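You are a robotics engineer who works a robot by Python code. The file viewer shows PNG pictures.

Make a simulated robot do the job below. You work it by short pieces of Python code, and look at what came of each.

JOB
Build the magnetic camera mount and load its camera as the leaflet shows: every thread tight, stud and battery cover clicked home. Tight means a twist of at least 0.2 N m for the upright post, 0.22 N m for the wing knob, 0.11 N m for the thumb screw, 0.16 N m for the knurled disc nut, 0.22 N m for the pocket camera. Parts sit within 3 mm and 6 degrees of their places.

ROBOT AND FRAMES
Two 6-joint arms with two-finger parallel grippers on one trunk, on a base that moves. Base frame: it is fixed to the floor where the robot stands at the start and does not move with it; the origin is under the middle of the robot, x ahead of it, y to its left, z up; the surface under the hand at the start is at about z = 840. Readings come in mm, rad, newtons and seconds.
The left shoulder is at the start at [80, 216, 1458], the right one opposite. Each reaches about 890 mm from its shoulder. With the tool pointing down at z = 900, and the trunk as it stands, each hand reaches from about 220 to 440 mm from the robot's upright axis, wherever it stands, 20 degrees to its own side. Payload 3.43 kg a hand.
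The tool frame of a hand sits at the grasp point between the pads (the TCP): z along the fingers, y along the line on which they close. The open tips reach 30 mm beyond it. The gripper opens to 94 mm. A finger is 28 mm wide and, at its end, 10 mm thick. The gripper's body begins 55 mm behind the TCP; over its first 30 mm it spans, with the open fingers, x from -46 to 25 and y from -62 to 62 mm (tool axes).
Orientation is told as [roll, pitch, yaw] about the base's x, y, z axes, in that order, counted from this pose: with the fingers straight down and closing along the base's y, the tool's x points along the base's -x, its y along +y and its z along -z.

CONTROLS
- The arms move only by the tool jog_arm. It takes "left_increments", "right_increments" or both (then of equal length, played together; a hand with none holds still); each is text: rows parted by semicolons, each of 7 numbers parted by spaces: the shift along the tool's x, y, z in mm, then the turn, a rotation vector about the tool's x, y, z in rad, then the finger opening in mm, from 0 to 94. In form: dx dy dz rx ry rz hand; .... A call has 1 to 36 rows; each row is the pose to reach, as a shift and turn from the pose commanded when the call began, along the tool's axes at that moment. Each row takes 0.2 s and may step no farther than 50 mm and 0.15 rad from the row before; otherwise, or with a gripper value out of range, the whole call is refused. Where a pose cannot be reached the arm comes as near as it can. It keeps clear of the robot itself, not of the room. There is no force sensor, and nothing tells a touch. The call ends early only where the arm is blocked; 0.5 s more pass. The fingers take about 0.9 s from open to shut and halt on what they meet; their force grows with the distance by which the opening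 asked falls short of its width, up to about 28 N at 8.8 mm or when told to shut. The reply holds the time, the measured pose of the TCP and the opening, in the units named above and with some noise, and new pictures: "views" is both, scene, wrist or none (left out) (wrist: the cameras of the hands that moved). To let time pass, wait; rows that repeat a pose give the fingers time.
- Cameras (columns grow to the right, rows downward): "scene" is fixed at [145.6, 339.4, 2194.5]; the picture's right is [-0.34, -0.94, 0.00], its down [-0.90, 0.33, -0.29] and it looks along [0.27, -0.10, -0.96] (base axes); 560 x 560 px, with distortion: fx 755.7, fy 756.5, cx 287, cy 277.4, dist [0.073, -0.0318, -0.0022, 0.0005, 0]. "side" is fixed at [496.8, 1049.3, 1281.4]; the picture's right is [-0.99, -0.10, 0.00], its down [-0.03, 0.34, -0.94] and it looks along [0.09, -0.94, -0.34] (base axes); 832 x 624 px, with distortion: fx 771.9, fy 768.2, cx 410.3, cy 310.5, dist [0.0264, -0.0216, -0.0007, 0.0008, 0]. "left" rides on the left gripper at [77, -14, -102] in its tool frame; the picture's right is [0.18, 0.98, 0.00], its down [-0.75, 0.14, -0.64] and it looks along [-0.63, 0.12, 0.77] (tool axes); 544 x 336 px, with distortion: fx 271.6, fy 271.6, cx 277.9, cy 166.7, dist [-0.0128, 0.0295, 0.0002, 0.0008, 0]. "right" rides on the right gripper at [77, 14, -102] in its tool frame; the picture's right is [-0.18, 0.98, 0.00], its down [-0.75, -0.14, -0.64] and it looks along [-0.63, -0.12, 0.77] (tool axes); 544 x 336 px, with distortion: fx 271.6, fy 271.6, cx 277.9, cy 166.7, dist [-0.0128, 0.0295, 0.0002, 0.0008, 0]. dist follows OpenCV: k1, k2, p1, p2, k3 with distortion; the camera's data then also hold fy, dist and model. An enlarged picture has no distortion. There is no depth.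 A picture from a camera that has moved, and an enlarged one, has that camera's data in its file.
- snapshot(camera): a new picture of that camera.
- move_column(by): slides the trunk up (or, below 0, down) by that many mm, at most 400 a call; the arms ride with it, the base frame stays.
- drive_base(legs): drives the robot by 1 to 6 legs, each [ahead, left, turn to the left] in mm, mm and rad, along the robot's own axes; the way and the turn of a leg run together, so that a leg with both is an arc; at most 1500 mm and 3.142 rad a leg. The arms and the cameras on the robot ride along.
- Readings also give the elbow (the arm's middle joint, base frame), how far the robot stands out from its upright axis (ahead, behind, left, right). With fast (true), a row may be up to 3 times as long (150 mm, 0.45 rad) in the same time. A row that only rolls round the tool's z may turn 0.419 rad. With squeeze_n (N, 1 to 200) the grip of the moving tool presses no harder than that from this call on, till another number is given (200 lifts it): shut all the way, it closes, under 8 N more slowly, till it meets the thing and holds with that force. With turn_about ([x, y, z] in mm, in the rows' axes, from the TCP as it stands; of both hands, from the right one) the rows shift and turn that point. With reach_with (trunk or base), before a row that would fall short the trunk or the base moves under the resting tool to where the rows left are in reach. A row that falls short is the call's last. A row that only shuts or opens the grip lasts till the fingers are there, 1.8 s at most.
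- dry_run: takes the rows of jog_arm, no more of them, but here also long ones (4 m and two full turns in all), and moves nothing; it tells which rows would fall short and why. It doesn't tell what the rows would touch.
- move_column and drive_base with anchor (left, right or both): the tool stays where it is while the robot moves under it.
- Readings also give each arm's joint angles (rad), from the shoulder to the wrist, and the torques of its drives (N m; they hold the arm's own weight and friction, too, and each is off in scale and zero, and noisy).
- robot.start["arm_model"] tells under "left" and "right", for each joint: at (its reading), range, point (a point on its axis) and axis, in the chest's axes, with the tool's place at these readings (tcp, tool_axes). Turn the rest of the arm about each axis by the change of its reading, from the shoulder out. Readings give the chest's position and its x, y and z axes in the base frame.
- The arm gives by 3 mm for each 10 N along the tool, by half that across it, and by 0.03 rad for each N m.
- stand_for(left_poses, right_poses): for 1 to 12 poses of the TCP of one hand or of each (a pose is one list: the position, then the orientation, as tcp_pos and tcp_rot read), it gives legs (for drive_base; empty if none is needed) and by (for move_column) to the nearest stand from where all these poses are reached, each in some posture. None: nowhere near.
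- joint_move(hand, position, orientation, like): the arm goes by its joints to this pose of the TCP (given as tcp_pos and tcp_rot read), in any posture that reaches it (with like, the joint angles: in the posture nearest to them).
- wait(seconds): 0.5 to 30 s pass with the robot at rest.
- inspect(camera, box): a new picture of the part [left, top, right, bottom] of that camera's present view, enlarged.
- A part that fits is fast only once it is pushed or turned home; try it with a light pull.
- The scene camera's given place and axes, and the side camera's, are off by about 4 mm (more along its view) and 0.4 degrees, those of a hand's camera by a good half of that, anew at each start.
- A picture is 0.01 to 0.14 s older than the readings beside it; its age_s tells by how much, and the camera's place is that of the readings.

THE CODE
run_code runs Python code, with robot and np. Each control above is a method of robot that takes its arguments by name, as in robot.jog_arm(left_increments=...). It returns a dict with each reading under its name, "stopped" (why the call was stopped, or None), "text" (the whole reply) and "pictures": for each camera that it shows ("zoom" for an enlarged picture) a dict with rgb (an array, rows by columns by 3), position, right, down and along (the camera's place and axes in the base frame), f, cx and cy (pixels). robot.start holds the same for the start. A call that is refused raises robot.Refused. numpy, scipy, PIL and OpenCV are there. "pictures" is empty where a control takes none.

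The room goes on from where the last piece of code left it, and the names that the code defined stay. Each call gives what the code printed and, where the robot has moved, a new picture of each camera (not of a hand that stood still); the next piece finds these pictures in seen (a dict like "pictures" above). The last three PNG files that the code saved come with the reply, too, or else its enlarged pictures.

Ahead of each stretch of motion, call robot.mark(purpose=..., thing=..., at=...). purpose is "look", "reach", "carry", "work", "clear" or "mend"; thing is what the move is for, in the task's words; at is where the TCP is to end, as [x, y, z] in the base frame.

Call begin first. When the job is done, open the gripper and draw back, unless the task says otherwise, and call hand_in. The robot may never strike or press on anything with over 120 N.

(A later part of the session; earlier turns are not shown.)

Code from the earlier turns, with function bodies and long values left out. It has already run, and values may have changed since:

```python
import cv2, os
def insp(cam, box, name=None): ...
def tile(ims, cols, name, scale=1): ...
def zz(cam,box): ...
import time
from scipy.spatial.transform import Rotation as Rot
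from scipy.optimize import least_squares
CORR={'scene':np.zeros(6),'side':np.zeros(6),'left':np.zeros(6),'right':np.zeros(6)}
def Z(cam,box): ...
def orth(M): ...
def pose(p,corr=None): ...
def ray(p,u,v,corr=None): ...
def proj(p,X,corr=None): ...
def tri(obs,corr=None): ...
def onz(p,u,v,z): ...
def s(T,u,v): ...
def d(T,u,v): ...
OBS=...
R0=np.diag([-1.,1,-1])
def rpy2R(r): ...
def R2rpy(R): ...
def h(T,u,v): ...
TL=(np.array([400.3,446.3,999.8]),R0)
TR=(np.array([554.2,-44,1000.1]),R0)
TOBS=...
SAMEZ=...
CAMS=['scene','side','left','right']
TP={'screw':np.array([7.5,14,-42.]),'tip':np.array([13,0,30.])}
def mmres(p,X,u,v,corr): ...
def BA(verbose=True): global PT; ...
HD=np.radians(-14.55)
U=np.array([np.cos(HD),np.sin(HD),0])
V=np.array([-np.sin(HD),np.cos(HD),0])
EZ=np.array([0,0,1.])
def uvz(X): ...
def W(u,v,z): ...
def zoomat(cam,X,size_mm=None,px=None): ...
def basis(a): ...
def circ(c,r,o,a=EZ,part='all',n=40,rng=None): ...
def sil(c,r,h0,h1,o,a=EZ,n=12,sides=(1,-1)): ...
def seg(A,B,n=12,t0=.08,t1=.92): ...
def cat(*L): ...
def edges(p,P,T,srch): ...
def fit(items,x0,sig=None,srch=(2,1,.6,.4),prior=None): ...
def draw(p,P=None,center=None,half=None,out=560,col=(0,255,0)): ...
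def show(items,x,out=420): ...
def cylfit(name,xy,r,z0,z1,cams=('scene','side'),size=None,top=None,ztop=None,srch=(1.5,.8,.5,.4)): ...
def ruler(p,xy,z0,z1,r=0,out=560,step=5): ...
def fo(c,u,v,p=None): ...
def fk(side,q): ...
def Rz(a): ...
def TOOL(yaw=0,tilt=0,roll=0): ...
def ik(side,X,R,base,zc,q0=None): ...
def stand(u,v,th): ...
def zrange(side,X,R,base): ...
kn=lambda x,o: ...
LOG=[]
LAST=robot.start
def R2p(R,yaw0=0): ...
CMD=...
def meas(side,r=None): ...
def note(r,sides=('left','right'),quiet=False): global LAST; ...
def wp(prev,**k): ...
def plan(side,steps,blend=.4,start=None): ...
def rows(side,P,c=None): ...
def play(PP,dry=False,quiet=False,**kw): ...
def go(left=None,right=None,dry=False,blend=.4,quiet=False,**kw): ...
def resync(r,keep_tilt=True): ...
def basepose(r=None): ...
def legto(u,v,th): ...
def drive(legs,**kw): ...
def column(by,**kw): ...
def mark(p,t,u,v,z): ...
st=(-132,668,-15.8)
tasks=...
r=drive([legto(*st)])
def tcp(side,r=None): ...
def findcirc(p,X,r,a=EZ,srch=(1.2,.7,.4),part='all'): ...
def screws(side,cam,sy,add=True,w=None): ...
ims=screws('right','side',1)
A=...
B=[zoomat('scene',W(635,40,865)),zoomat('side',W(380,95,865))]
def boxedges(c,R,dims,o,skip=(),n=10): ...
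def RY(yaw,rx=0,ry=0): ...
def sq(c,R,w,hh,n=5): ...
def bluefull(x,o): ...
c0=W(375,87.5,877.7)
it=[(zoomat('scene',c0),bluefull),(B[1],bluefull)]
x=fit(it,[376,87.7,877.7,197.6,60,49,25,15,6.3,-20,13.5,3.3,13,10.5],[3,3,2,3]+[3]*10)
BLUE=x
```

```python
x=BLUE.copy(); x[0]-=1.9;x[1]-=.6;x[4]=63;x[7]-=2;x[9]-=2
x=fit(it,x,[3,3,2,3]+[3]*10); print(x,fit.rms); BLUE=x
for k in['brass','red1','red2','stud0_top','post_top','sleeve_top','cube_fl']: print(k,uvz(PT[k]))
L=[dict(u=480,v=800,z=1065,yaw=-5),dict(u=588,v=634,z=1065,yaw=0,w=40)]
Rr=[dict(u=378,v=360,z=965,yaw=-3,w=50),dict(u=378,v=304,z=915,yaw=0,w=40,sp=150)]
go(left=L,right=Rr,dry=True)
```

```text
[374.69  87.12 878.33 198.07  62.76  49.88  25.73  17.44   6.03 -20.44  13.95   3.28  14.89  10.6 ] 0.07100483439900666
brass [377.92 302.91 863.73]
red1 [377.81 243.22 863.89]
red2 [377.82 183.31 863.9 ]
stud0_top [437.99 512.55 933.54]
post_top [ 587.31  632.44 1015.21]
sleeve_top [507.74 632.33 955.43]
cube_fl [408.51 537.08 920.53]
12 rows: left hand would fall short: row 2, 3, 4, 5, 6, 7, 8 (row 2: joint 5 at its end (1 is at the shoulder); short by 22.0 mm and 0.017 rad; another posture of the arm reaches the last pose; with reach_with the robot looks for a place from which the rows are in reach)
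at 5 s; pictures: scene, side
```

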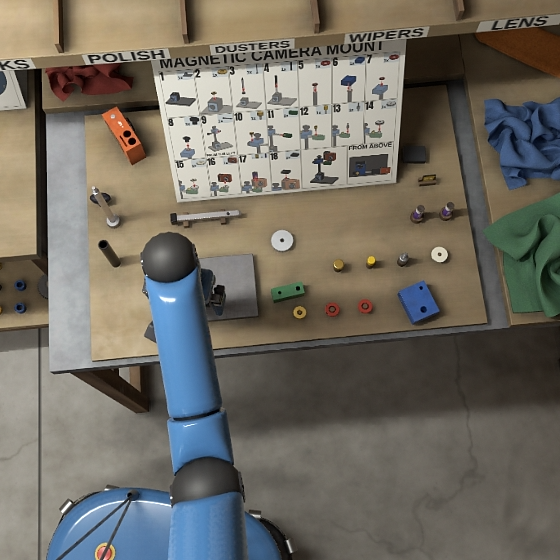

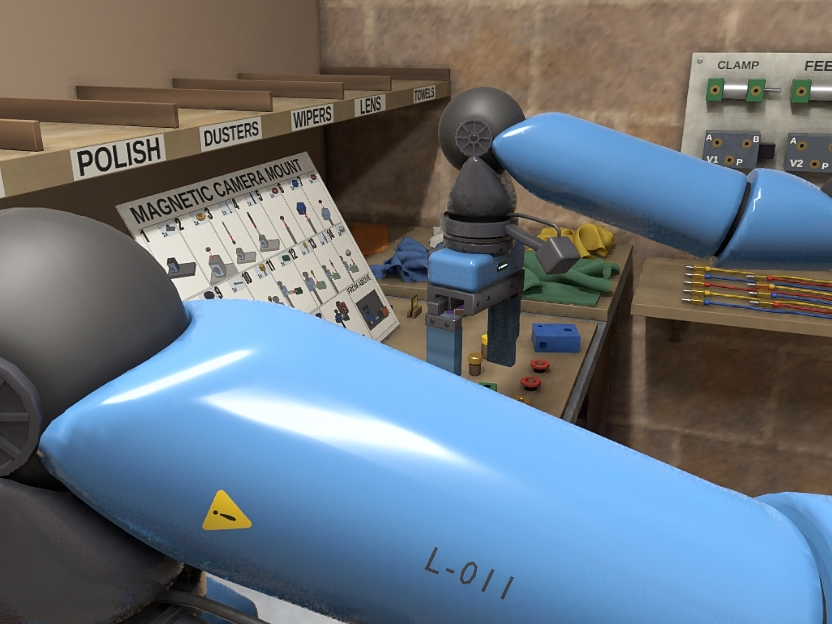

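```python
L=[dict(u=530,v=900,z=1055,yaw=-8),dict(u=587.5,v=632.5,z=1065,yaw=0,w=40)]
Rr=[dict(u=378,v=360,z=965,yaw=-3,w=50),dict(u=378,v=303,z=912,yaw=0,w=38,sp=150)]
t=go(left=L,right=Rr,dry=True)
if 'every row' in t:
    mark('reach','brass washer',378,303,912); go(left=L,right=Rr)
```

```text
13 rows: every row is in reach
t=8.6 left at [ 586.97  634.3  1064.2    -0.23    0.11    0.06   40.  ] err [-0.53  1.8  -0.8  -0.23  0.11  0.06] zc 1458.0 j6,7 [-1.682, 0.37] tq [-0.75, 21.86, -0.88, 7.9, 0.08, -0.03, 0.01]
t=8.6 right at [378.7  304.3  911.7   -0.23  -0.11  -0.23  38.8 ] err [ 0.7   1.3  -0.3  -0.23 -0.11 -0.23] zc 1458.0 j6,7 [-1.581, -0.279] tq [1.05, 17.2, -1.23, 7.1, 0.06, 0.23, 0.07]
at 9 s; pictures: scene, right, left, side
```

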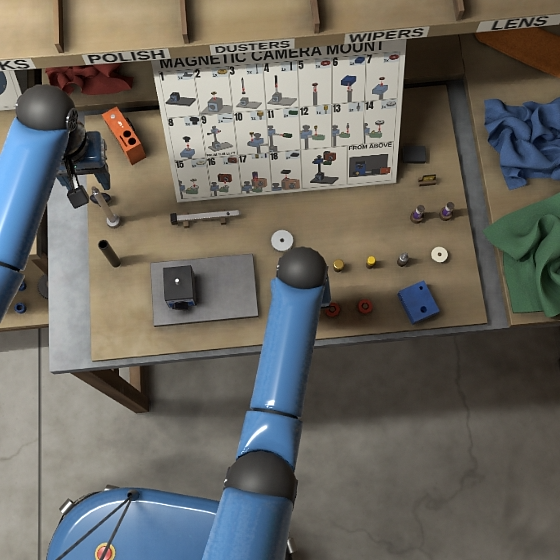

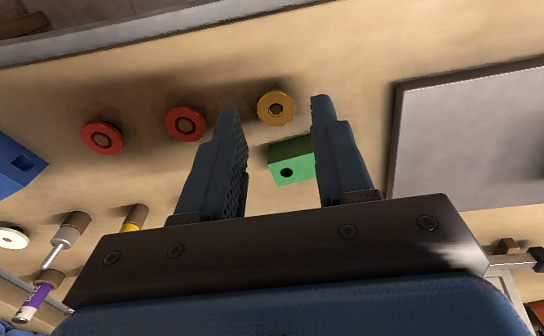

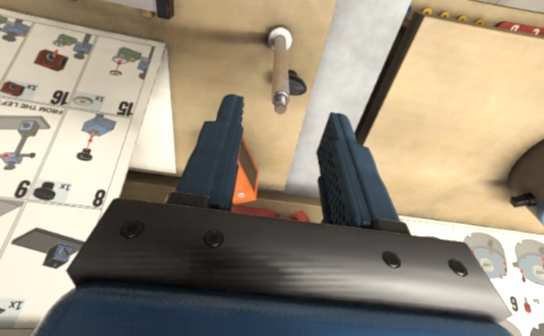

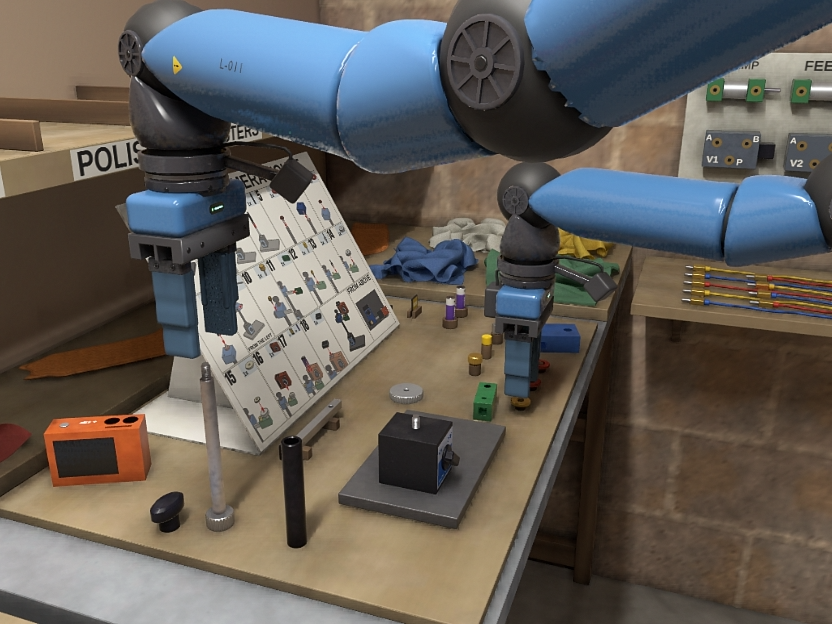

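```python
ims=screws('right','side',1)+screws('left','side',1)
def addcirc(cam,k,r,size=None,add=True,**kw):
    p=zoomat(cam,PT[k],size); ob,x,im=findcirc(p,PT[k],r,srch=(2,1,.6,.4),**kw); print(cam,k,x,round(fit.rms,2))
    if add: OBS[k].append(ob)
    return im
ims+=[addcirc('right','brass',4.8),addcirc('right','red1',6.35),addcirc('right','red2',6.35),addcirc('right','g_h2',4.2),addcirc('left','post_top',2.8)]
tile(ims,5,'a.png')
def tipimgs(side):
    T=tcp(side); w=LAST[side+'_width']; p=zoomat(side,T[0]+T[1]@[13,0,30]); 
    P=np.array([T[0]+T[1]@[sx*TP['tip'][0],sy*(w/2+TP['tip'][1]),30] for sx in(1,-1) for sy in(1,-1)]); return p,P
A=[]
for sd in('right','left'):
    p,P=tipimgs(sd); A.append(p); print(sd,proj(p,P)*1.5)
A+=[zoomat('left',W(587,632,866)),zoomat('left',PT['c_btn'])]
tile([a['rgb'] for a in A],2,'b.png',1.5)
```

```text
right side -1 [ 1.14 -0.08  2.41] 0.17
right side 1 [ 1.09 -0.09  2.42] 0.18
left side -1 [-1.13  0.22  2.27] 0.09
left side 1 [-1.12  0.21  2.26] 0.09
right brass [ 0.45 -1.25  4.05] 0.13
right red1 [ 0.43 -1.02  5.71] 0.16
right red2 [ 0.12 -0.95  5.73] 0.14
right g_h2 [ 0.58 -0.36  4.34] 0.01
left post_top [0.06 1.46 2.99] 0.09
right [[735.41 191.13]
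 [ 89.46 300.19]
 [777.68 550.84]
 [195.41 638.94]]
left [[741.79 304.87]
 [ 65.73 186.58]
 [626.46 651.63]
 [ 18.07 555.99]]
at 9 s; pictures: a.png, b.png
```

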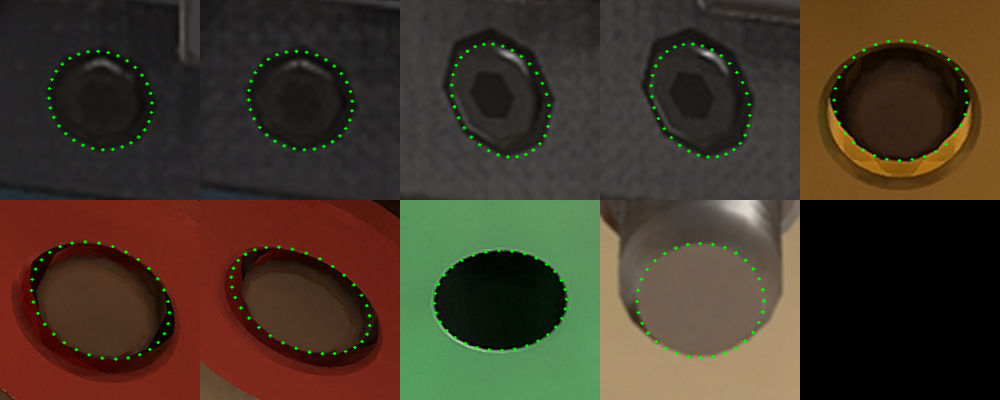

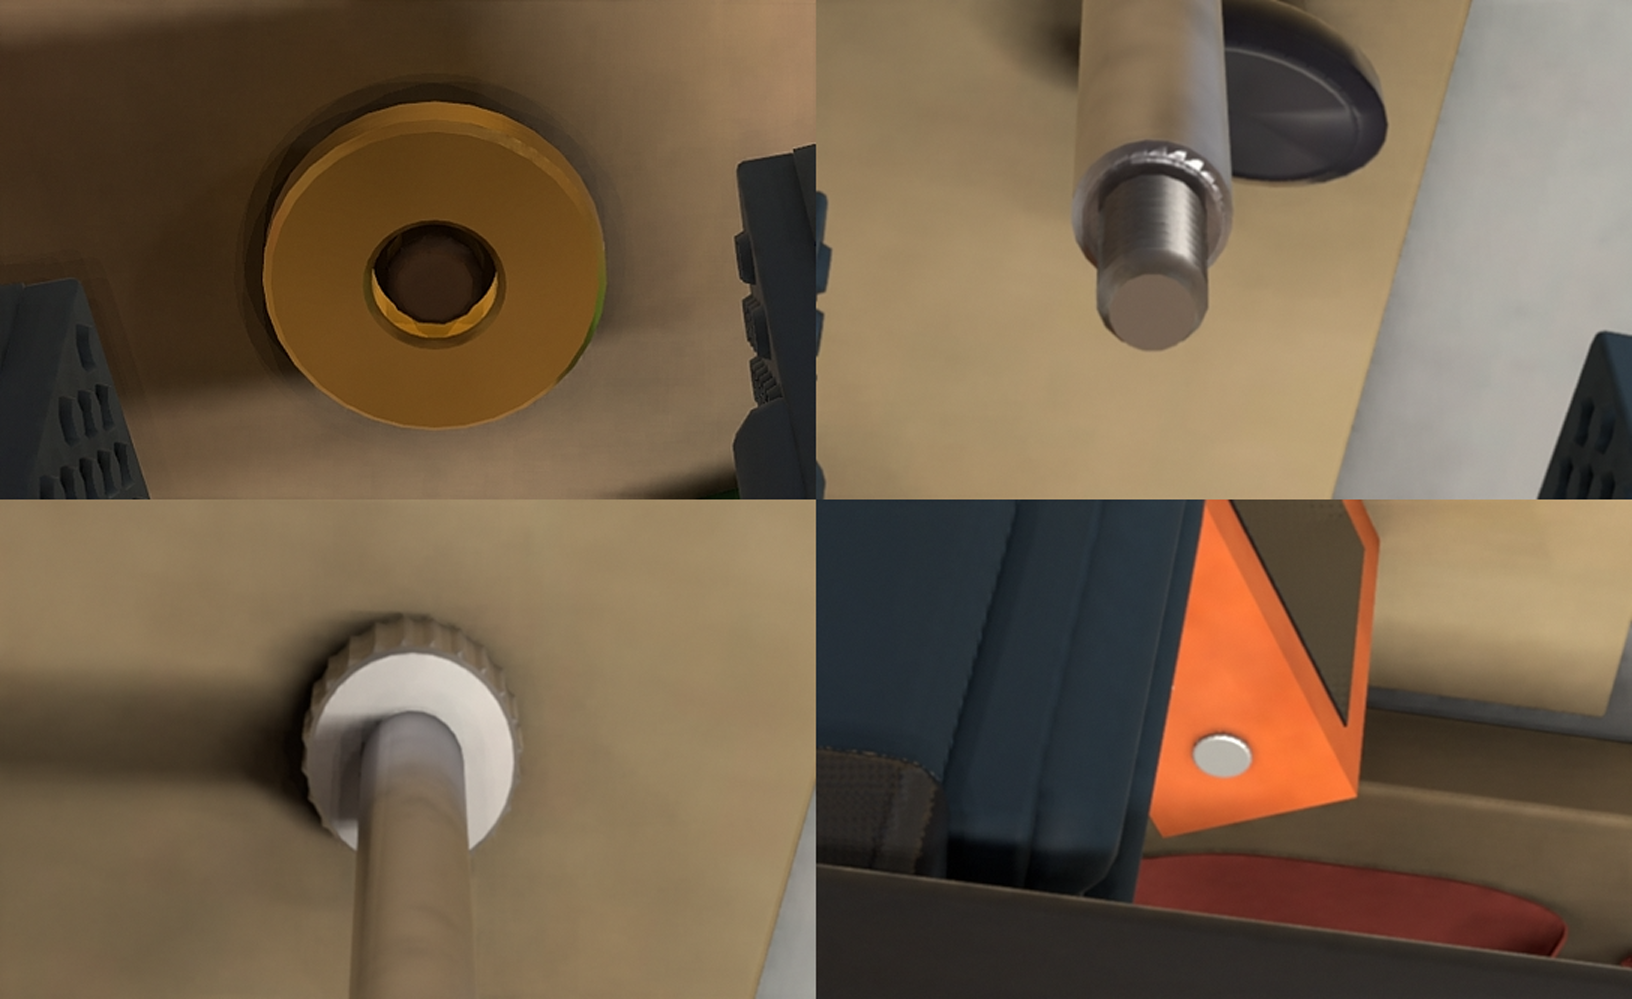

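```python
for k in['brass','red1','red2']: OBS[k].pop()
OBS['brass'].append(h(A,435,284))
OBS['c_btn'].append(h(A,1223,755)); OBS['c_1'].append(h(A,1357,796)); OBS['c_2'].append(h(A,1164,837))
TOBS+= [('tip',1,1,38.8,tcp('right'),h(A,738,163)),('tip',1,-1,38.8,tcp('right'),h(A,78,281)),('tip',1,1,40,tcp('left'),h(A,1602,331))]
ims=[]
OBS['post_top']=OBS['post_top'][2:]
for cam in('scene','side'):
    PT['post_top'][2]=1016.3; ims.append(addcirc(cam,'post_top',3))
tile(ims,2,'a.png')
S0={sd:tcp(sd,robot.start) for sd in('left','right')}
TOBS=[(n,sx,sy,w,S0['left'] if T is TL else S0['right'] if T is TR else T,ob) for n,sx,sy,w,T,ob in TOBS]
def BA(verbose=True):
    global PT
    RD=[]
    def rid(pos):
        for i,q in enumerate(RD):
            if np.linalg.norm(q-pos)<.05: return i
        RD.append(np.array(pos)); return len(RD)-1
    allT=[np.array(l[2][sd+'_tcp_pos']) for l in LOG for sd in('left','right')]+[S0['left'][0],S0['right'][0]]
    def prid(p):
        if p['cam'] in('scene','side'): return None
        if 'tcp' not in p:
            cand=[tcp(p['cam'],r) for r in [robot.start]+[l[2] for l in LOG]]; off=np.array([77,-14 if p['cam']=='left' else 14,-102.])
            FULL0=robot.start['pictures'][p['cam']]; off=S0[p['cam']][1].T@(FULL0['position']-S0[p['cam']][0])
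            p['tcp']=min(cand,key=lambda T:np.linalg.norm(T[0]+T[1]@off-p['position']))[0]
        return rid(p['tcp'])
    names=list(OBS); X0=np.array([PT.get(k,tri(OBS[k])[0]) for k in names])
    OB=[(i,p,u,v,prid(p)) for i,k in enumerate(names) for p,u,v in OBS[k]]
    TB=[(n,sx,sy,w,T,p,u,v,rid(T[0])) for n,sx,sy,w,T,(p,u,v) in TOBS]
    nr=len(RD); x0=np.concatenate([CORR[c] for c in CAMS]+[TP['screw'],TP['tip'],np.zeros(6*nr),X0.ravel()])
    def f(x,show=False):
        corr={c:x[6*i:6*i+6] for i,c in enumerate(CAMS)}; tp={'screw':x[24:27],'tip':x[27:30]}; D=x[30:30+6*nr].reshape(-1,6); X=x[30+6*nr:].reshape(-1,3)
        r=[]; cache={}
        def res(p,Xw,u,v):
            if id(p) not in cache: cache[id(p)]=pose(p,corr)
            o,R=cache[id(p)]; Y=(Xw-o)@R; return Y[:2]-Y[2]*np.array([u-p['cx'],v-p['cy']])/p['f']
        for c in CAMS:
            k=1 if c in('scene','side') else .55
            r+=list(corr[c][:3]/(k*np.array([3,3,5])))+list(corr[c][3:]/(k*0.006))
        r+=list((tp['tip']-[13.3,.3,30])/[.5,.4,.3])+list((D/[.5,.5,.5,.0015,.0015,.0015]).ravel())
        for i,p,u,v,j in OB:
            Xw=X[i] if j is None else X[i]-D[j,:3]-np.cross(D[j,3:],X[i]-RD[j])
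            e=res(p,Xw,u,v); r+=list(e/(.3 if j is None else .35))
            if show and np.abs(e).max()>.6: print(names[i],p['cam'],e)
        for n,sx,sy,w,T,p,u,v,j in TB:
            t=tp[n]; a=T[1]@np.array([sx*t[0],sy*(w/2+t[1]),t[2]]); Xw=T[0]+a
            if p['cam'] in('scene','side'): Xw=Xw+D[j,:3]+np.cross(D[j,3:],a)
            e=res(p,Xw,u,v); r+=list(e/(.25 if n=='screw' else .4))
            if show and np.abs(e).max()>.6: print(n,sx,sy,p['cam'],e)
        for g in SAMEZ:
            z=np.array([X[names.index(k)][2] for k in g]); r+=list((z-z.mean())/.2)
        if show: print('reading offsets',D[:,:3])
        return np.array(r)
    S=least_squares(f,x0,loss='soft_l1',x_scale='jac',max_nfev=25); x=S.x
    if verbose: f(x,True)
    for i,c in enumerate(CAMS): CORR[c]=x[6*i:6*i+6].copy(); print(c,CORR[c][:3],np.degrees(CORR[c][3:]))
    TP['screw']=x[24:27];TP['tip']=x[27:30]; print(TP)
    PT=dict(zip(names,x[30+6*nr:].reshape(-1,3)))
t0=time.time(); BA(); print(time.time()-t0)
for k in['brass','red1','red2','stud0_top','post_top','sleeve_top','cube_fl','c_b4']: print(k,uvz(PT[k]))
```

```text
scene post_top [ 0.28 -0.25  2.95] 0.2
side post_top [-0.23  0.79  2.98] 0.07
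g_fl scene [-0.04  0.79]
b_1 scene [-0.05 -0.66]
plate_fr side [-0.12 -0.62]
tip -1 -1 right [-0.74  0.21]
tip 1 1 right [ 0.18 -1.12]
tip 1 -1 right [ 0.02 -1.49]
tip -1 -1 side [0.69 0.23]
tip 1 1 right [0.13 0.92]
tip 1 1 left [-1.7  -0.34]
reading offsets [[ 0.25  0.09 -0.11]
 [-0.07  0.15  0.15]
 [ 1.12 -0.26  0.14]
 [-0.52 -0.18  0.13]
 [-0.14  0.12 -0.31]]
scene [ 0.32  2.2  -0.26] [-0.25  0.29 -0.13]
side [ 4.21  1.98 -4.28] [0.26 0.07 0.04]
left [-1.98 -2.5  -0.15] [-0.03 -0.3  -0.28]
right [ 1.41 -0.2  -1.88] [ 0.14  0.11 -0.07]
{'screw': array([  7.5 ,  16.69, -48.55]), 'tip': array([13.2 ,  0.84, 29.97])}
8.575278997421265
brass [378.45 302.94 863.69]
red1 [378.38 243.33 863.87]
red2 [378.49 183.63 863.84]
stud0_top [438.28 512.34 933.55]
post_top [ 587.67  632.01 1015.45]
sleeve_top [507.75 631.94 955.54]
cube_fl [408.9  536.71 920.42]
c_b4 [701.59 593.86 852.53]
at 9 s; pictures: a.png
```

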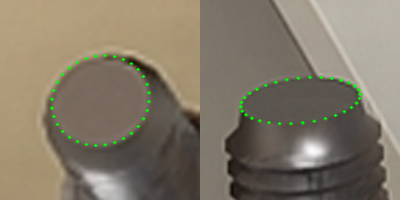

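```python
r=robot.wait(seconds=0.5); note(r)
A2=[]
for sd in('right','left'):
    p,P=tipimgs(sd); A2.append(draw(p,P[:2],center=P[:2].mean(0),half=272,out=700)); print(sd,proj(p,P)*1.5,p['age_s'])
tile(A2,2,'b.png')
ims=screws('right','side',1,False)+screws('left','side',1,False)
```

```text
t=9.1 left at [ 586.56  634.3  1064.     -0.23    0.11    0.06   40.  ] err [-0.94  1.8  -1.   -0.23  0.11  0.06] zc 1458.0 j6,7 [-1.682, 0.37] tq [-0.18, 22.37, -0.82, 7.86, 0.01, 0.05, -0.07]
t=9.1 right at [378.7  304.3  911.8   -0.23  -0.11  -0.23  38.8 ] err [ 0.7   1.3  -0.2  -0.23 -0.11 -0.23] zc 1458.0 j6,7 [-1.581, -0.279] tq [1.07, 16.92, -1.27, 7.0, 0.08, 0.2, 0.04]
right [[741.57 189.94]
 [ 85.11 300.98]
 [783.55 552.71]
 [192.05 642.27]] 0.12
left [[747.12 306.08]
 [ 59.33 184.62]
 [628.61 652.48]
 [ 10.09 554.29]] 0.104
right side -1 [ 0.81 -0.12  2.41] 0.17
right side 1 [ 0.74 -0.05  2.39] 0.17
left side -1 [ 1.2  -0.5   2.26] 0.14
left side 1 [ 1.38 -0.54  2.45] 0.13
at 9 s; pictures: scene, side, b.png
```

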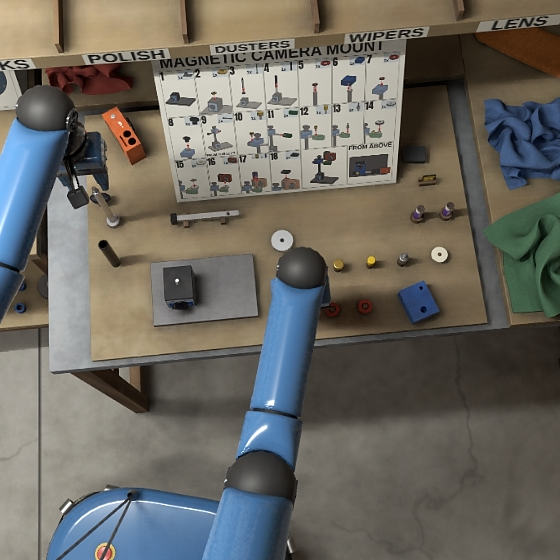

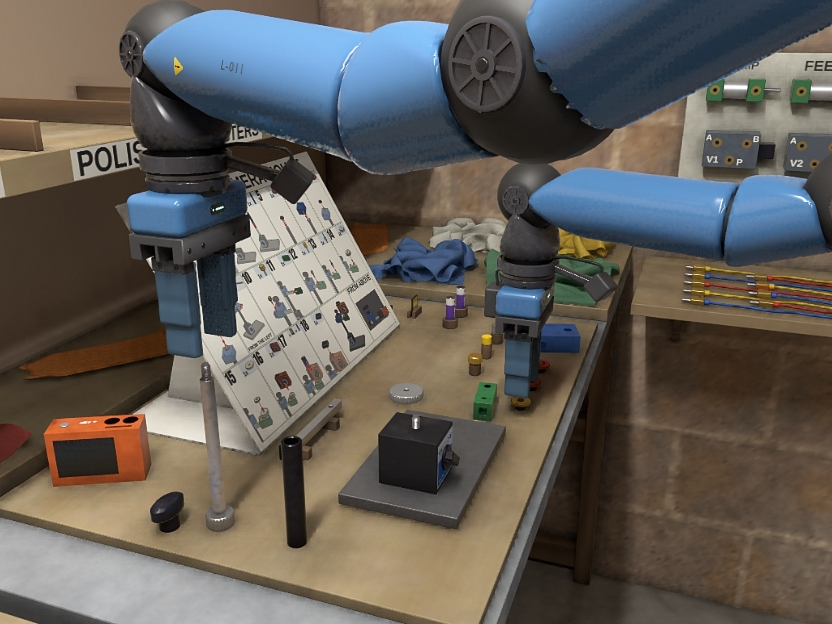

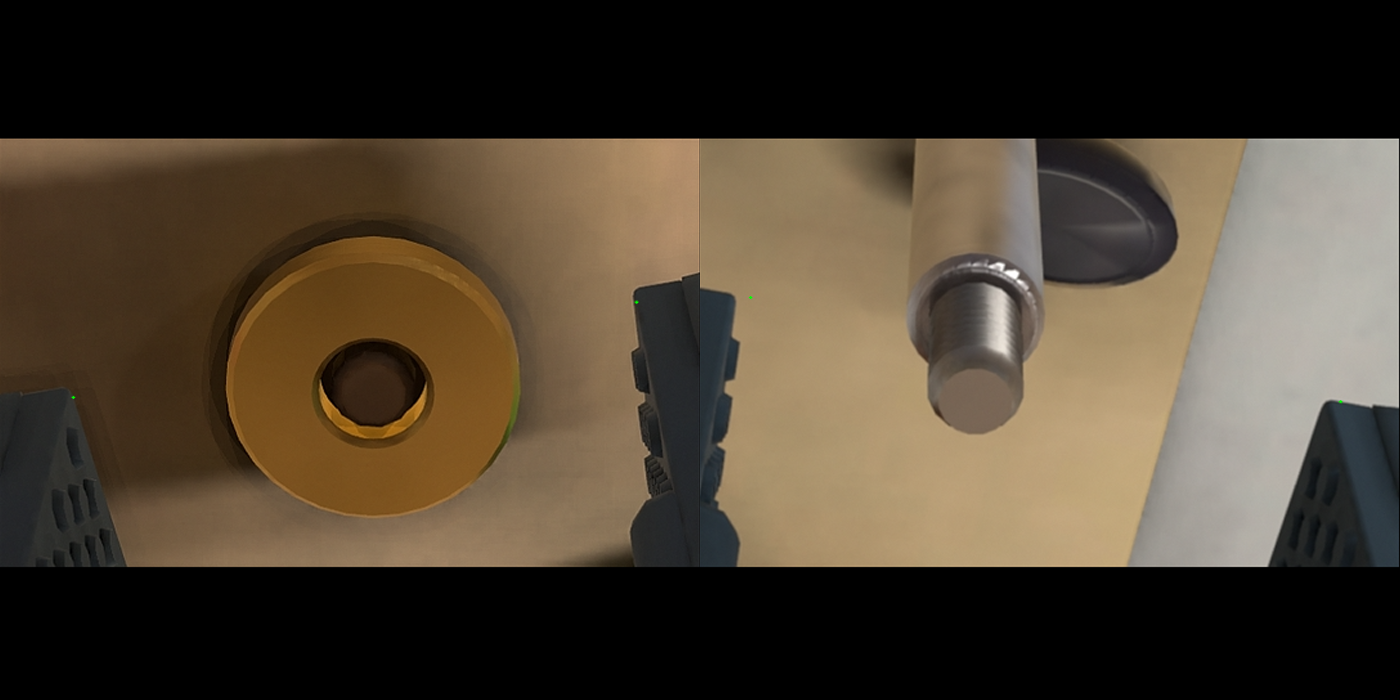

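```python
TL1=[t for t in TOBS if abs(t[3]-40)<.01]
TOBS=[t for t in TOBS if abs(t[3]-40)>=.01]
ims=screws('right','side',1)+screws('left','side',1)
p,P=tipimgs('left'); k=544/700
TOBS+=[('tip',1,-1,40,tcp('left'),(p,*(proj(p,P[:2].mean(0))+(np.array([735-700,294])-350)*k))),('tip',1,1,40,tcp('left'),(p,*(proj(p,P[:2].mean(0))+(np.array([1327-700,401])-350)*k)))]
ims.append(addcirc('left','post_top',3))
BA()
for k in['brass','red1','red2','stud0_top','post_top','sleeve_top','cube_fl','c_b4']: print(k,uvz(PT[k]))
def washer(R,r,t):
    def m(x,o):
        c=W(*x[:3]); return cat(circ(c,R,o,part='far',n=24),circ(c-EZ*t,R,o,part='near',n=24),sil(c,R,-t+.5,-.5,o,n=3))
    return m
m=lambda x,o: cat(circ(W(*x[:3]),x[3],o,part='far',n=24),circ(W(*x[:3])-EZ*x[4],x[3],o,part='near',n=24))
it=[(zoomat(c,PT['brass']),m) for c in('right','side')]
x=fit(it,[*uvz(PT['brass'])-[0,0,.5],12,2.5]); print(x,fit.rms); tile(show(it,x),2,'a.png')
```

```text
right side -1 [ 0.81 -0.11  2.41] 0.17
right side 1 [ 0.75 -0.07  2.4 ] 0.18
left side -1 [ 1.23 -0.48  2.28] 0.13
left side 1 [ 1.38 -0.54  2.45] 0.13
left post_top [-0.22 -0.52  3.87] 0.1
g_fl scene [-0.03  0.83]
b_1 scene [-0.05 -0.65]
tip -1 -1 right [-0.63  0.28]
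tip 1 1 right [ 0.05 -0.98]
tip 1 -1 right [ 0.14 -1.45]
tip 1 1 right [0.03 1.04]
reading offsets [[-0.02 -0.12 -0.08]
 [ 0.06 -0.06  0.25]
 [ 0.26  0.58  0.13]
 [ 1.01 -0.4  -0.14]
 [-0.43 -0.1   0.03]
 [ 0.1   0.15 -0.16]
 [-0.6   0.02 -0.  ]]
scene [ 0.73  1.2  -2.29] [-0.3   0.26 -0.14]
side [ 3.47  2.28 -6.18] [ 0.26  0.09 -0.02]
left [-1.44 -1.77 -1.25] [ 0.05 -0.2  -0.22]
right [ 1.46 -0.24 -2.02] [ 0.17  0.1  -0.11]
{'screw': array([  7.53,  16.4 , -48.39]), 'tip': array([13.22,  0.77, 29.99])}
brass [378.38 303.07 863.43]
red1 [378.29 243.38 863.66]
red2 [378.4  183.58 863.63]
stud0_top [438.4  512.86 933.24]
post_top [ 588.05  632.73 1015.04]
sleeve_top [508.06 632.67 955.1 ]
cube_fl [408.96 537.34 920.16]
c_b4 [702.12 594.6  851.86]
[378.35 303.19 863.08  11.95   2.69] 0.12879078606833363
at 9 s; pictures: a.png
```

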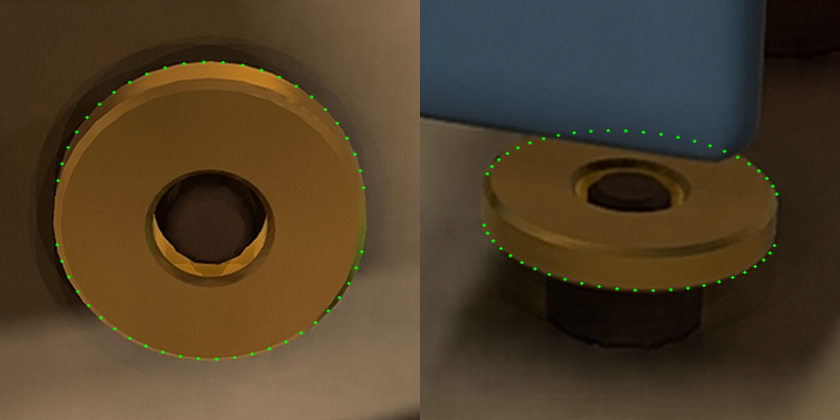

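```python
mark('reach','brass washer',378.3,303.2,888.5)
go(right=[dict(du=.2,dv=-1.1,z=888.7,sp=70)])
def grip(side,w=0,n=None,**kw):
    q=wp(CMD[side],w=w); k={} if n is None else {'squeeze_n':n}
    return play({side:np.array([q,q])},**k,**kw)
grip('right',0,15)
mark('carry','brass washer',438.4,512.9,966)
go(right=[dict(dz=14,sp=60),dict(u=390,v=350,z=965,yaw=-12),dict(u=438.2,v=511.8,z=975,yaw=-45),dict(z=966,sp=60),dict(t=.2)])
```

```text
t=10.4 right at [379.47 302.12 888.    -0.23  -0.11  -0.23  38.8 ] err [ 1.27  0.22 -0.7  -0.23 -0.11 -0.23] zc 1458.0 j6,7 [-1.497, -0.281] tq [1.01, 17.48, -1.22, 6.72, 0.06, 0.3, 0.07]
t=11.8 right at [379.3  301.97 887.6   -0.23  -0.17  -0.23  22.4 ] err [ 1.1   0.07 -1.1  -0.23 -0.17 -0.23] zc 1458.1 j6,7 [-1.497, -0.283] tq [1.09, 17.12, -1.26, 6.48, 0.12, 0.42, 0.02]
t=14.2 right at [438.53 513.23 966.8  -44.69  -0.17  -0.17  22.3 ] err [ 0.33  1.43  0.8   0.31 -0.17 -0.17] zc 1458.0 j6,7 [-1.653, 0.897] tq [0.97, 18.86, -1.18, 7.32, 0.11, 0.24, 0.01]
at 14 s; pictures: scene, right, side
```

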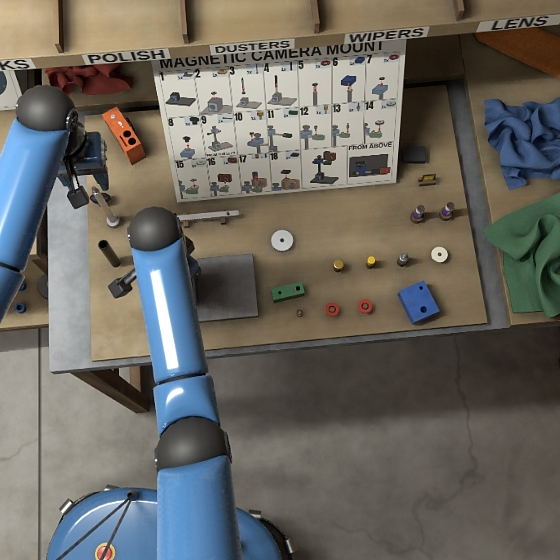

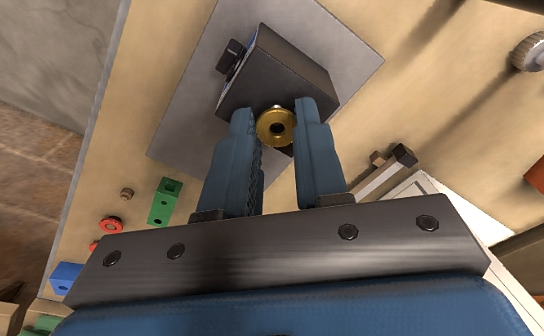

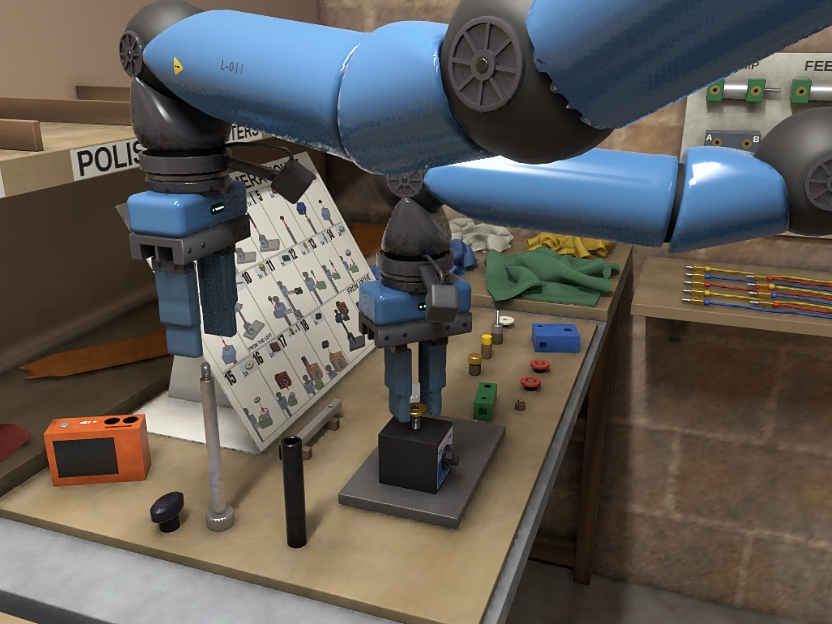

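```python
T=tcp('right'); c=T[0]+T[1]@[0,0,25.5]
ps=zoomat('side',c); ph=zoomat('right',c)
def axis(x): return Rot.from_rotvec(np.radians(x[0])*U+np.radians(x[1])*V).apply(EZ)
def ringm(R,t,r,rng_near=(-70,70),rng_far=(110,250),hole=True):
    def m(x,o):
        c=W(*x[:3]); a=axis(x[3:5]); L=[circ(c-a*t,R,o,a,rng=rng_near,n=20),circ(c,R,o,a,rng=rng_far,n=20)]
        if hole: L.append(circ(c+a*.6,r,o,a,n=20))
        return cat(*L)
    return m
it=[(ph,ringm(11.95,2.7,4.8)),(ps,ringm(11.95,2.7,4.8,(-20,80),(100,180),False))]
x=fit(it,[*uvz(c),0,0],[3,3,3,3,3]); print(x,fit.rms)
ms=lambda x,o: sil(W(x[0],x[1],0),3.92,922,928,o,n=10)
it2=[(ps,ms),(ph,lambda x,o: sil(W(x[0],x[1],0),3.92,921,925,o,n=10))]
y=fit(it2,[438.4,512.9],srch=(1,.6,.4)); print(y,fit.rms)
tile([draw(p,cat(m(x,pose(p)[0]),m2(y,pose(p)[0]))[0],out=700) for (p,m),(_,m2) in zip(it,it2)],2,'a.png')
```

```text
[440.17 511.84 940.58  -2.45   1.16] 0.15845751960753823
[438.37 512.68] 0.07752958284861404
at 14 s; pictures: a.png
```

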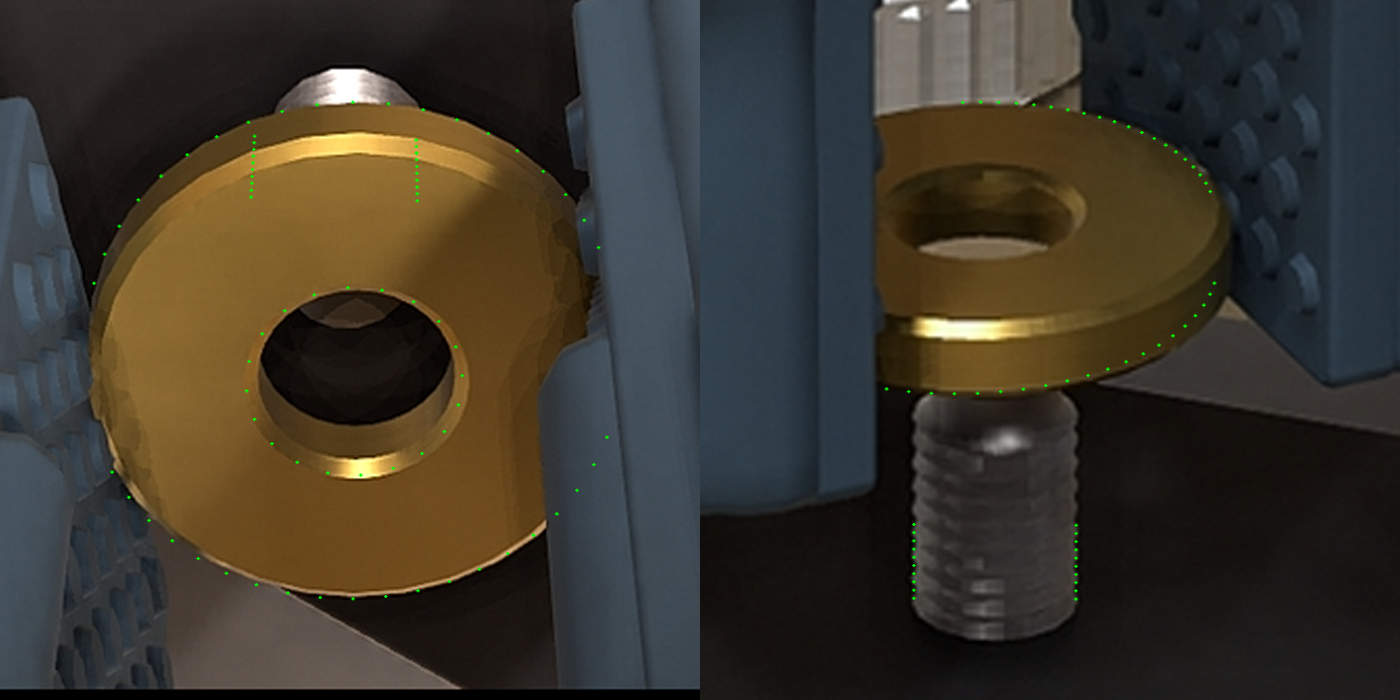

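```python
def joint(items,x0,sig,srch=(1.5,1,.6,.4),out=700,name='a.png',sh=1.0):
    """as fit, but each hand camera gets a free shift of everything it sees"""
    n=len(x0); hc=sorted({p['cam'] for p,m in items if p['cam'] in('left','right')}); it=[]
    for p,m in items:
        if p['cam'] in hc:
            j=n+3*hc.index(p['cam'])
            def mm(x,o,m=m,j=j):
                P,T=m(x[:n],o-x[j:j+3]); return P+x[j:j+3],T
        else: mm=lambda x,o,m=m: m(x[:n],o)
        it.append((p,mm))
    x=fit(it,[*x0]+[0]*3*len(hc),[*sig]+[sh]*3*len(hc),srch)
    ims=show(it,x,out); tile(ims,min(len(ims),2 if out>560 else 3),name)
    print('fit',x[:n],'shift',[uvz(x[n+3*i:n+3*i+3]) for i in range(len(hc))],'rms %.2f'%fit.rms,fit.n); return x[:n]
S0uv=np.array([438.37,512.75]); ZC=920.1
stud_h=lambda o: cat(circ(W(*S0uv,ZC+.3),3.95,o,rng=(-50,50),n=14),circ(W(*S0uv,933.25),3.0,o,rng=(140,220),n=10))
m1=ringm(11.95,2.7,4.8,(-55,55),(135,225)); m2=ringm(11.95,2.7,4.8,(-20,90),(90,180),False)
x=joint([(ph,lambda x,o:cat(m1(x,o),stud_h(o))),(ps,lambda x,o:cat(m2(x,o),ms(S0uv,o),circ(W(*x[:3])+EZ*.6,4.8,o,rng=(0,180),n=12)))],[439.5,512,940.6,0,0],[3,3,3,3,3])
print('washer - stud',x[:2]-S0uv)
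```

```text
fit [439.15 512.49 941.08  -1.49  -0.39] shift [array([ 1.28, -0.86, -1.08])] rms 0.11 (153, 156)
washer - stud [ 0.78 -0.26]
at 14 s; pictures: a.png
```

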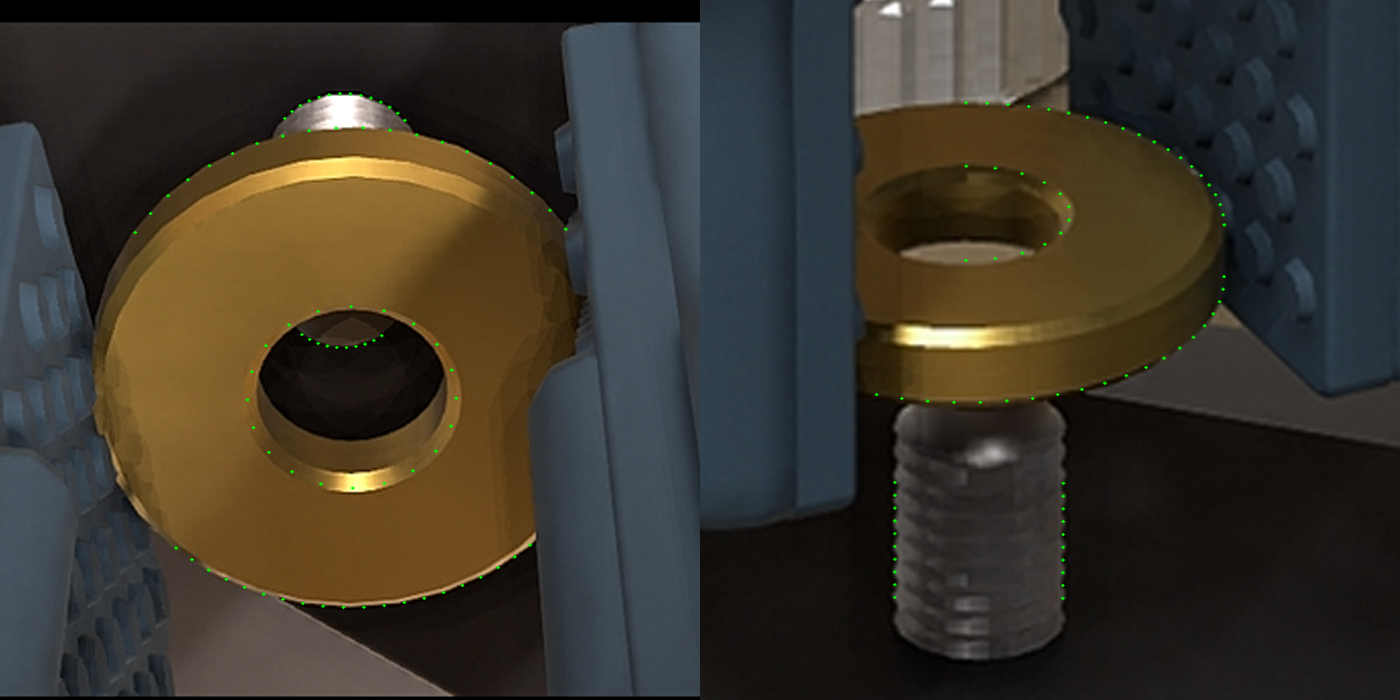

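```python
go(right=[dict(du=-.9,dv=.2,dz=-3,sp=20),dict(z=950.3,sp=25),dict(t=.2)])
tile([zoomat('side',W(438,513,925))['rgb']],1,'a.png')
```

```text
t=15.7 right at [438.21 513.25 951.3  -45.04   0.06   0.06  22.3 ] err [ 0.91  1.25  1.   -0.04  0.06  0.06] zc 1457.6 j6,7 [-1.602, 0.901] tq [0.86, 17.8, -1.28, 6.68, 0.14, 0.46, 0.05]
at 16 s; pictures: scene, right, side, a.png
```

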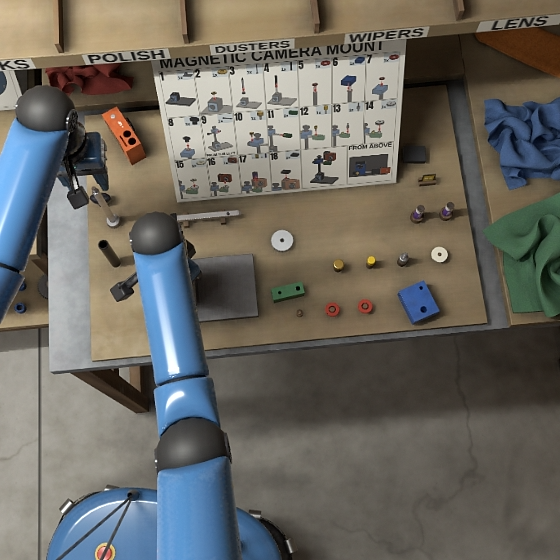

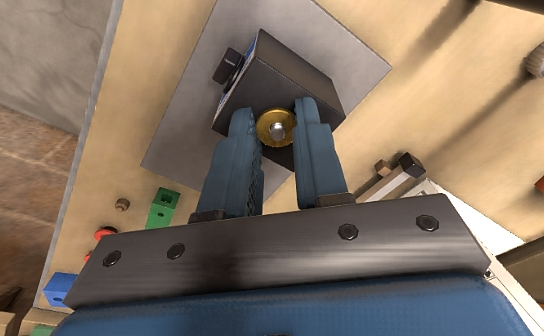

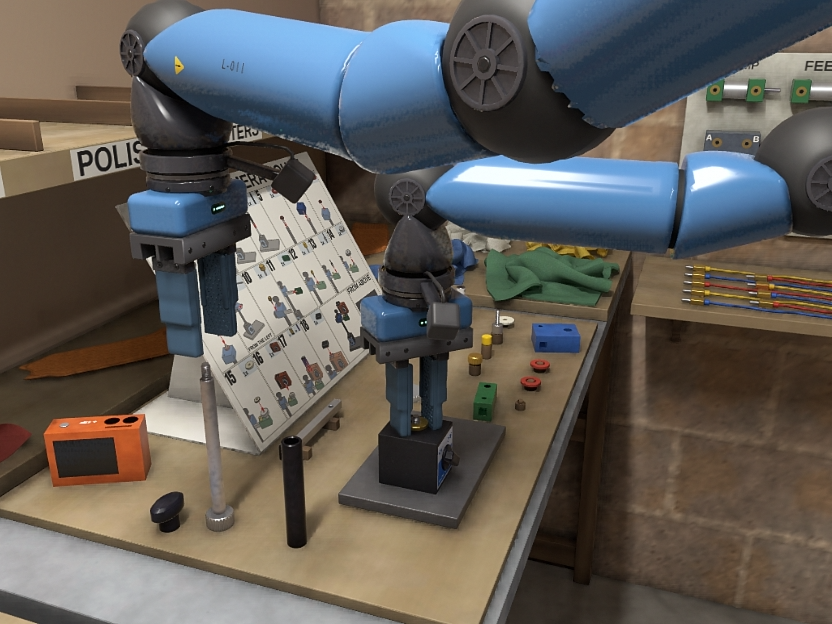

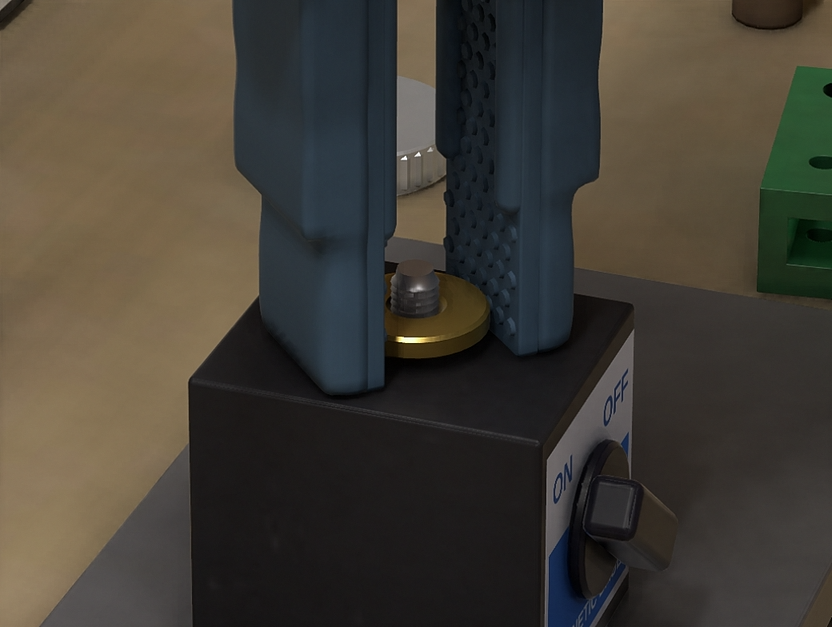

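```python
mark('clear','brass washer',378,243,960)
go(right=[dict(w=36,t=.5),dict(t=.3),dict(z=985,sp=120),dict(u=385,v=300,z=975,yaw=-8,w=40),dict(u=377.5,v=242.5,z=960,yaw=0)])
mark('reach','upright post',588,632.7,985)
go(left=[dict(du=.9,dv=-1.2,z=986,w=30,sp=110),dict(t=.4)])
ps=zoomat('side',W(588,632.7,990)); ph=zoomat('left',W(588,632.7,960),70)
ims=screws('left','side',1,False)
tile([ps['rgb'],cv2.resize(ph['rgb'],None,fx=1.5,fy=1.5),zoomat('side',W(438,513,925))['rgb']],2,'a.png')
```

```text
t=19.7 right at [377.26 242.56 958.6   -0.18  -0.11   0.17  39.2 ] err [-0.24  0.06 -1.4  -0.18 -0.11  0.17] zc 1457.6 j6,7 [-1.689, -0.394] tq [1.41, 17.98, -1.22, 7.4, -0.03, 0.26, 0.02]
t=21.6 left at [587.67 634.8  994.3   -0.23   0.17   0.17  29.8 ] err [-0.73  3.5   8.3  -0.23  0.17  0.17] zc 1457.6 j6,7 [-1.344, 0.372] tq [0.0, 22.16, -0.66, 7.76, 0.04, -0.03, -0.04]
time: 21.6
left_tcp_pos: [728.3, 466.8, 994.3]
left_tcp_rot: [0.003, -0.003, -0.258]
left_width: 29.8
left_joint angles: [-0.11, 1.04, 0.0, 0.307, -0.003, -1.344, 0.372]
left_joint torques: [0.0, 22.16, -0.66, 7.76, 0.04, -0.03, -0.04]
left_elbow: [483.7, 640.9, 1306.4]
left hand out of reach, approached as far as the arm can: row 5 (row 5: the arm is stretched; short by 4.0 mm and 0.0 rad)
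right_tcp_pos: [426.1, 140.3, 958.5]
right_tcp_rot: [0.003, 0.003, -0.258]
right_width: 39.2
right_joint angles: [0.131, 0.529, 0.0, 1.159, 0.0, -1.689, -0.393]
right_joint torques: [1.01, 18.1, -1.23, 6.97, 0.07, 0.23, 0.05]
right_elbow: [172.9, 332.0, 1164.5]
left joints allow a turn about the tool's z of: [3.316, -2.618]
trunk travel left (down, up): [-789.0, 51.0]
robot x, y, heading: [39.0, 686.3, -0.518]
stands out: [758.0, 355.0, 346.0, 338.0]
chest position: [39.4, 689.6, 1457.6]
chest axes: [[0.8685, -0.4957, -0.0005], [0.4957, 0.8685, 0.0001], [0.0003, -0.0003, 1.0]]
Traceback (most recent call last):
  File "code26", line 4, in <module>
    go(left=[dict(du=.9,dv=-1.2,z=986,w=30,sp=110),dict(t=.4)])
    ~~^^^^^^^^^^^^^^^^^^^^^^^^^^^^^^^^^^^^^^^^^^^^^^^^^^^^^^^^^
  File "code13", line 53, in go
    return play(PP,dry,quiet,**kw)
  File "code13", line 49, in play
    if r['stopped'] or 'short' in r['text']: print(r['text']); raise RuntimeError('stopped')
                                                               ^^^^^^^^^^^^^^^^^^^^^^^^^^^^^
RuntimeError: stopped
at 22 s; pictures: scene, right, left, side
```

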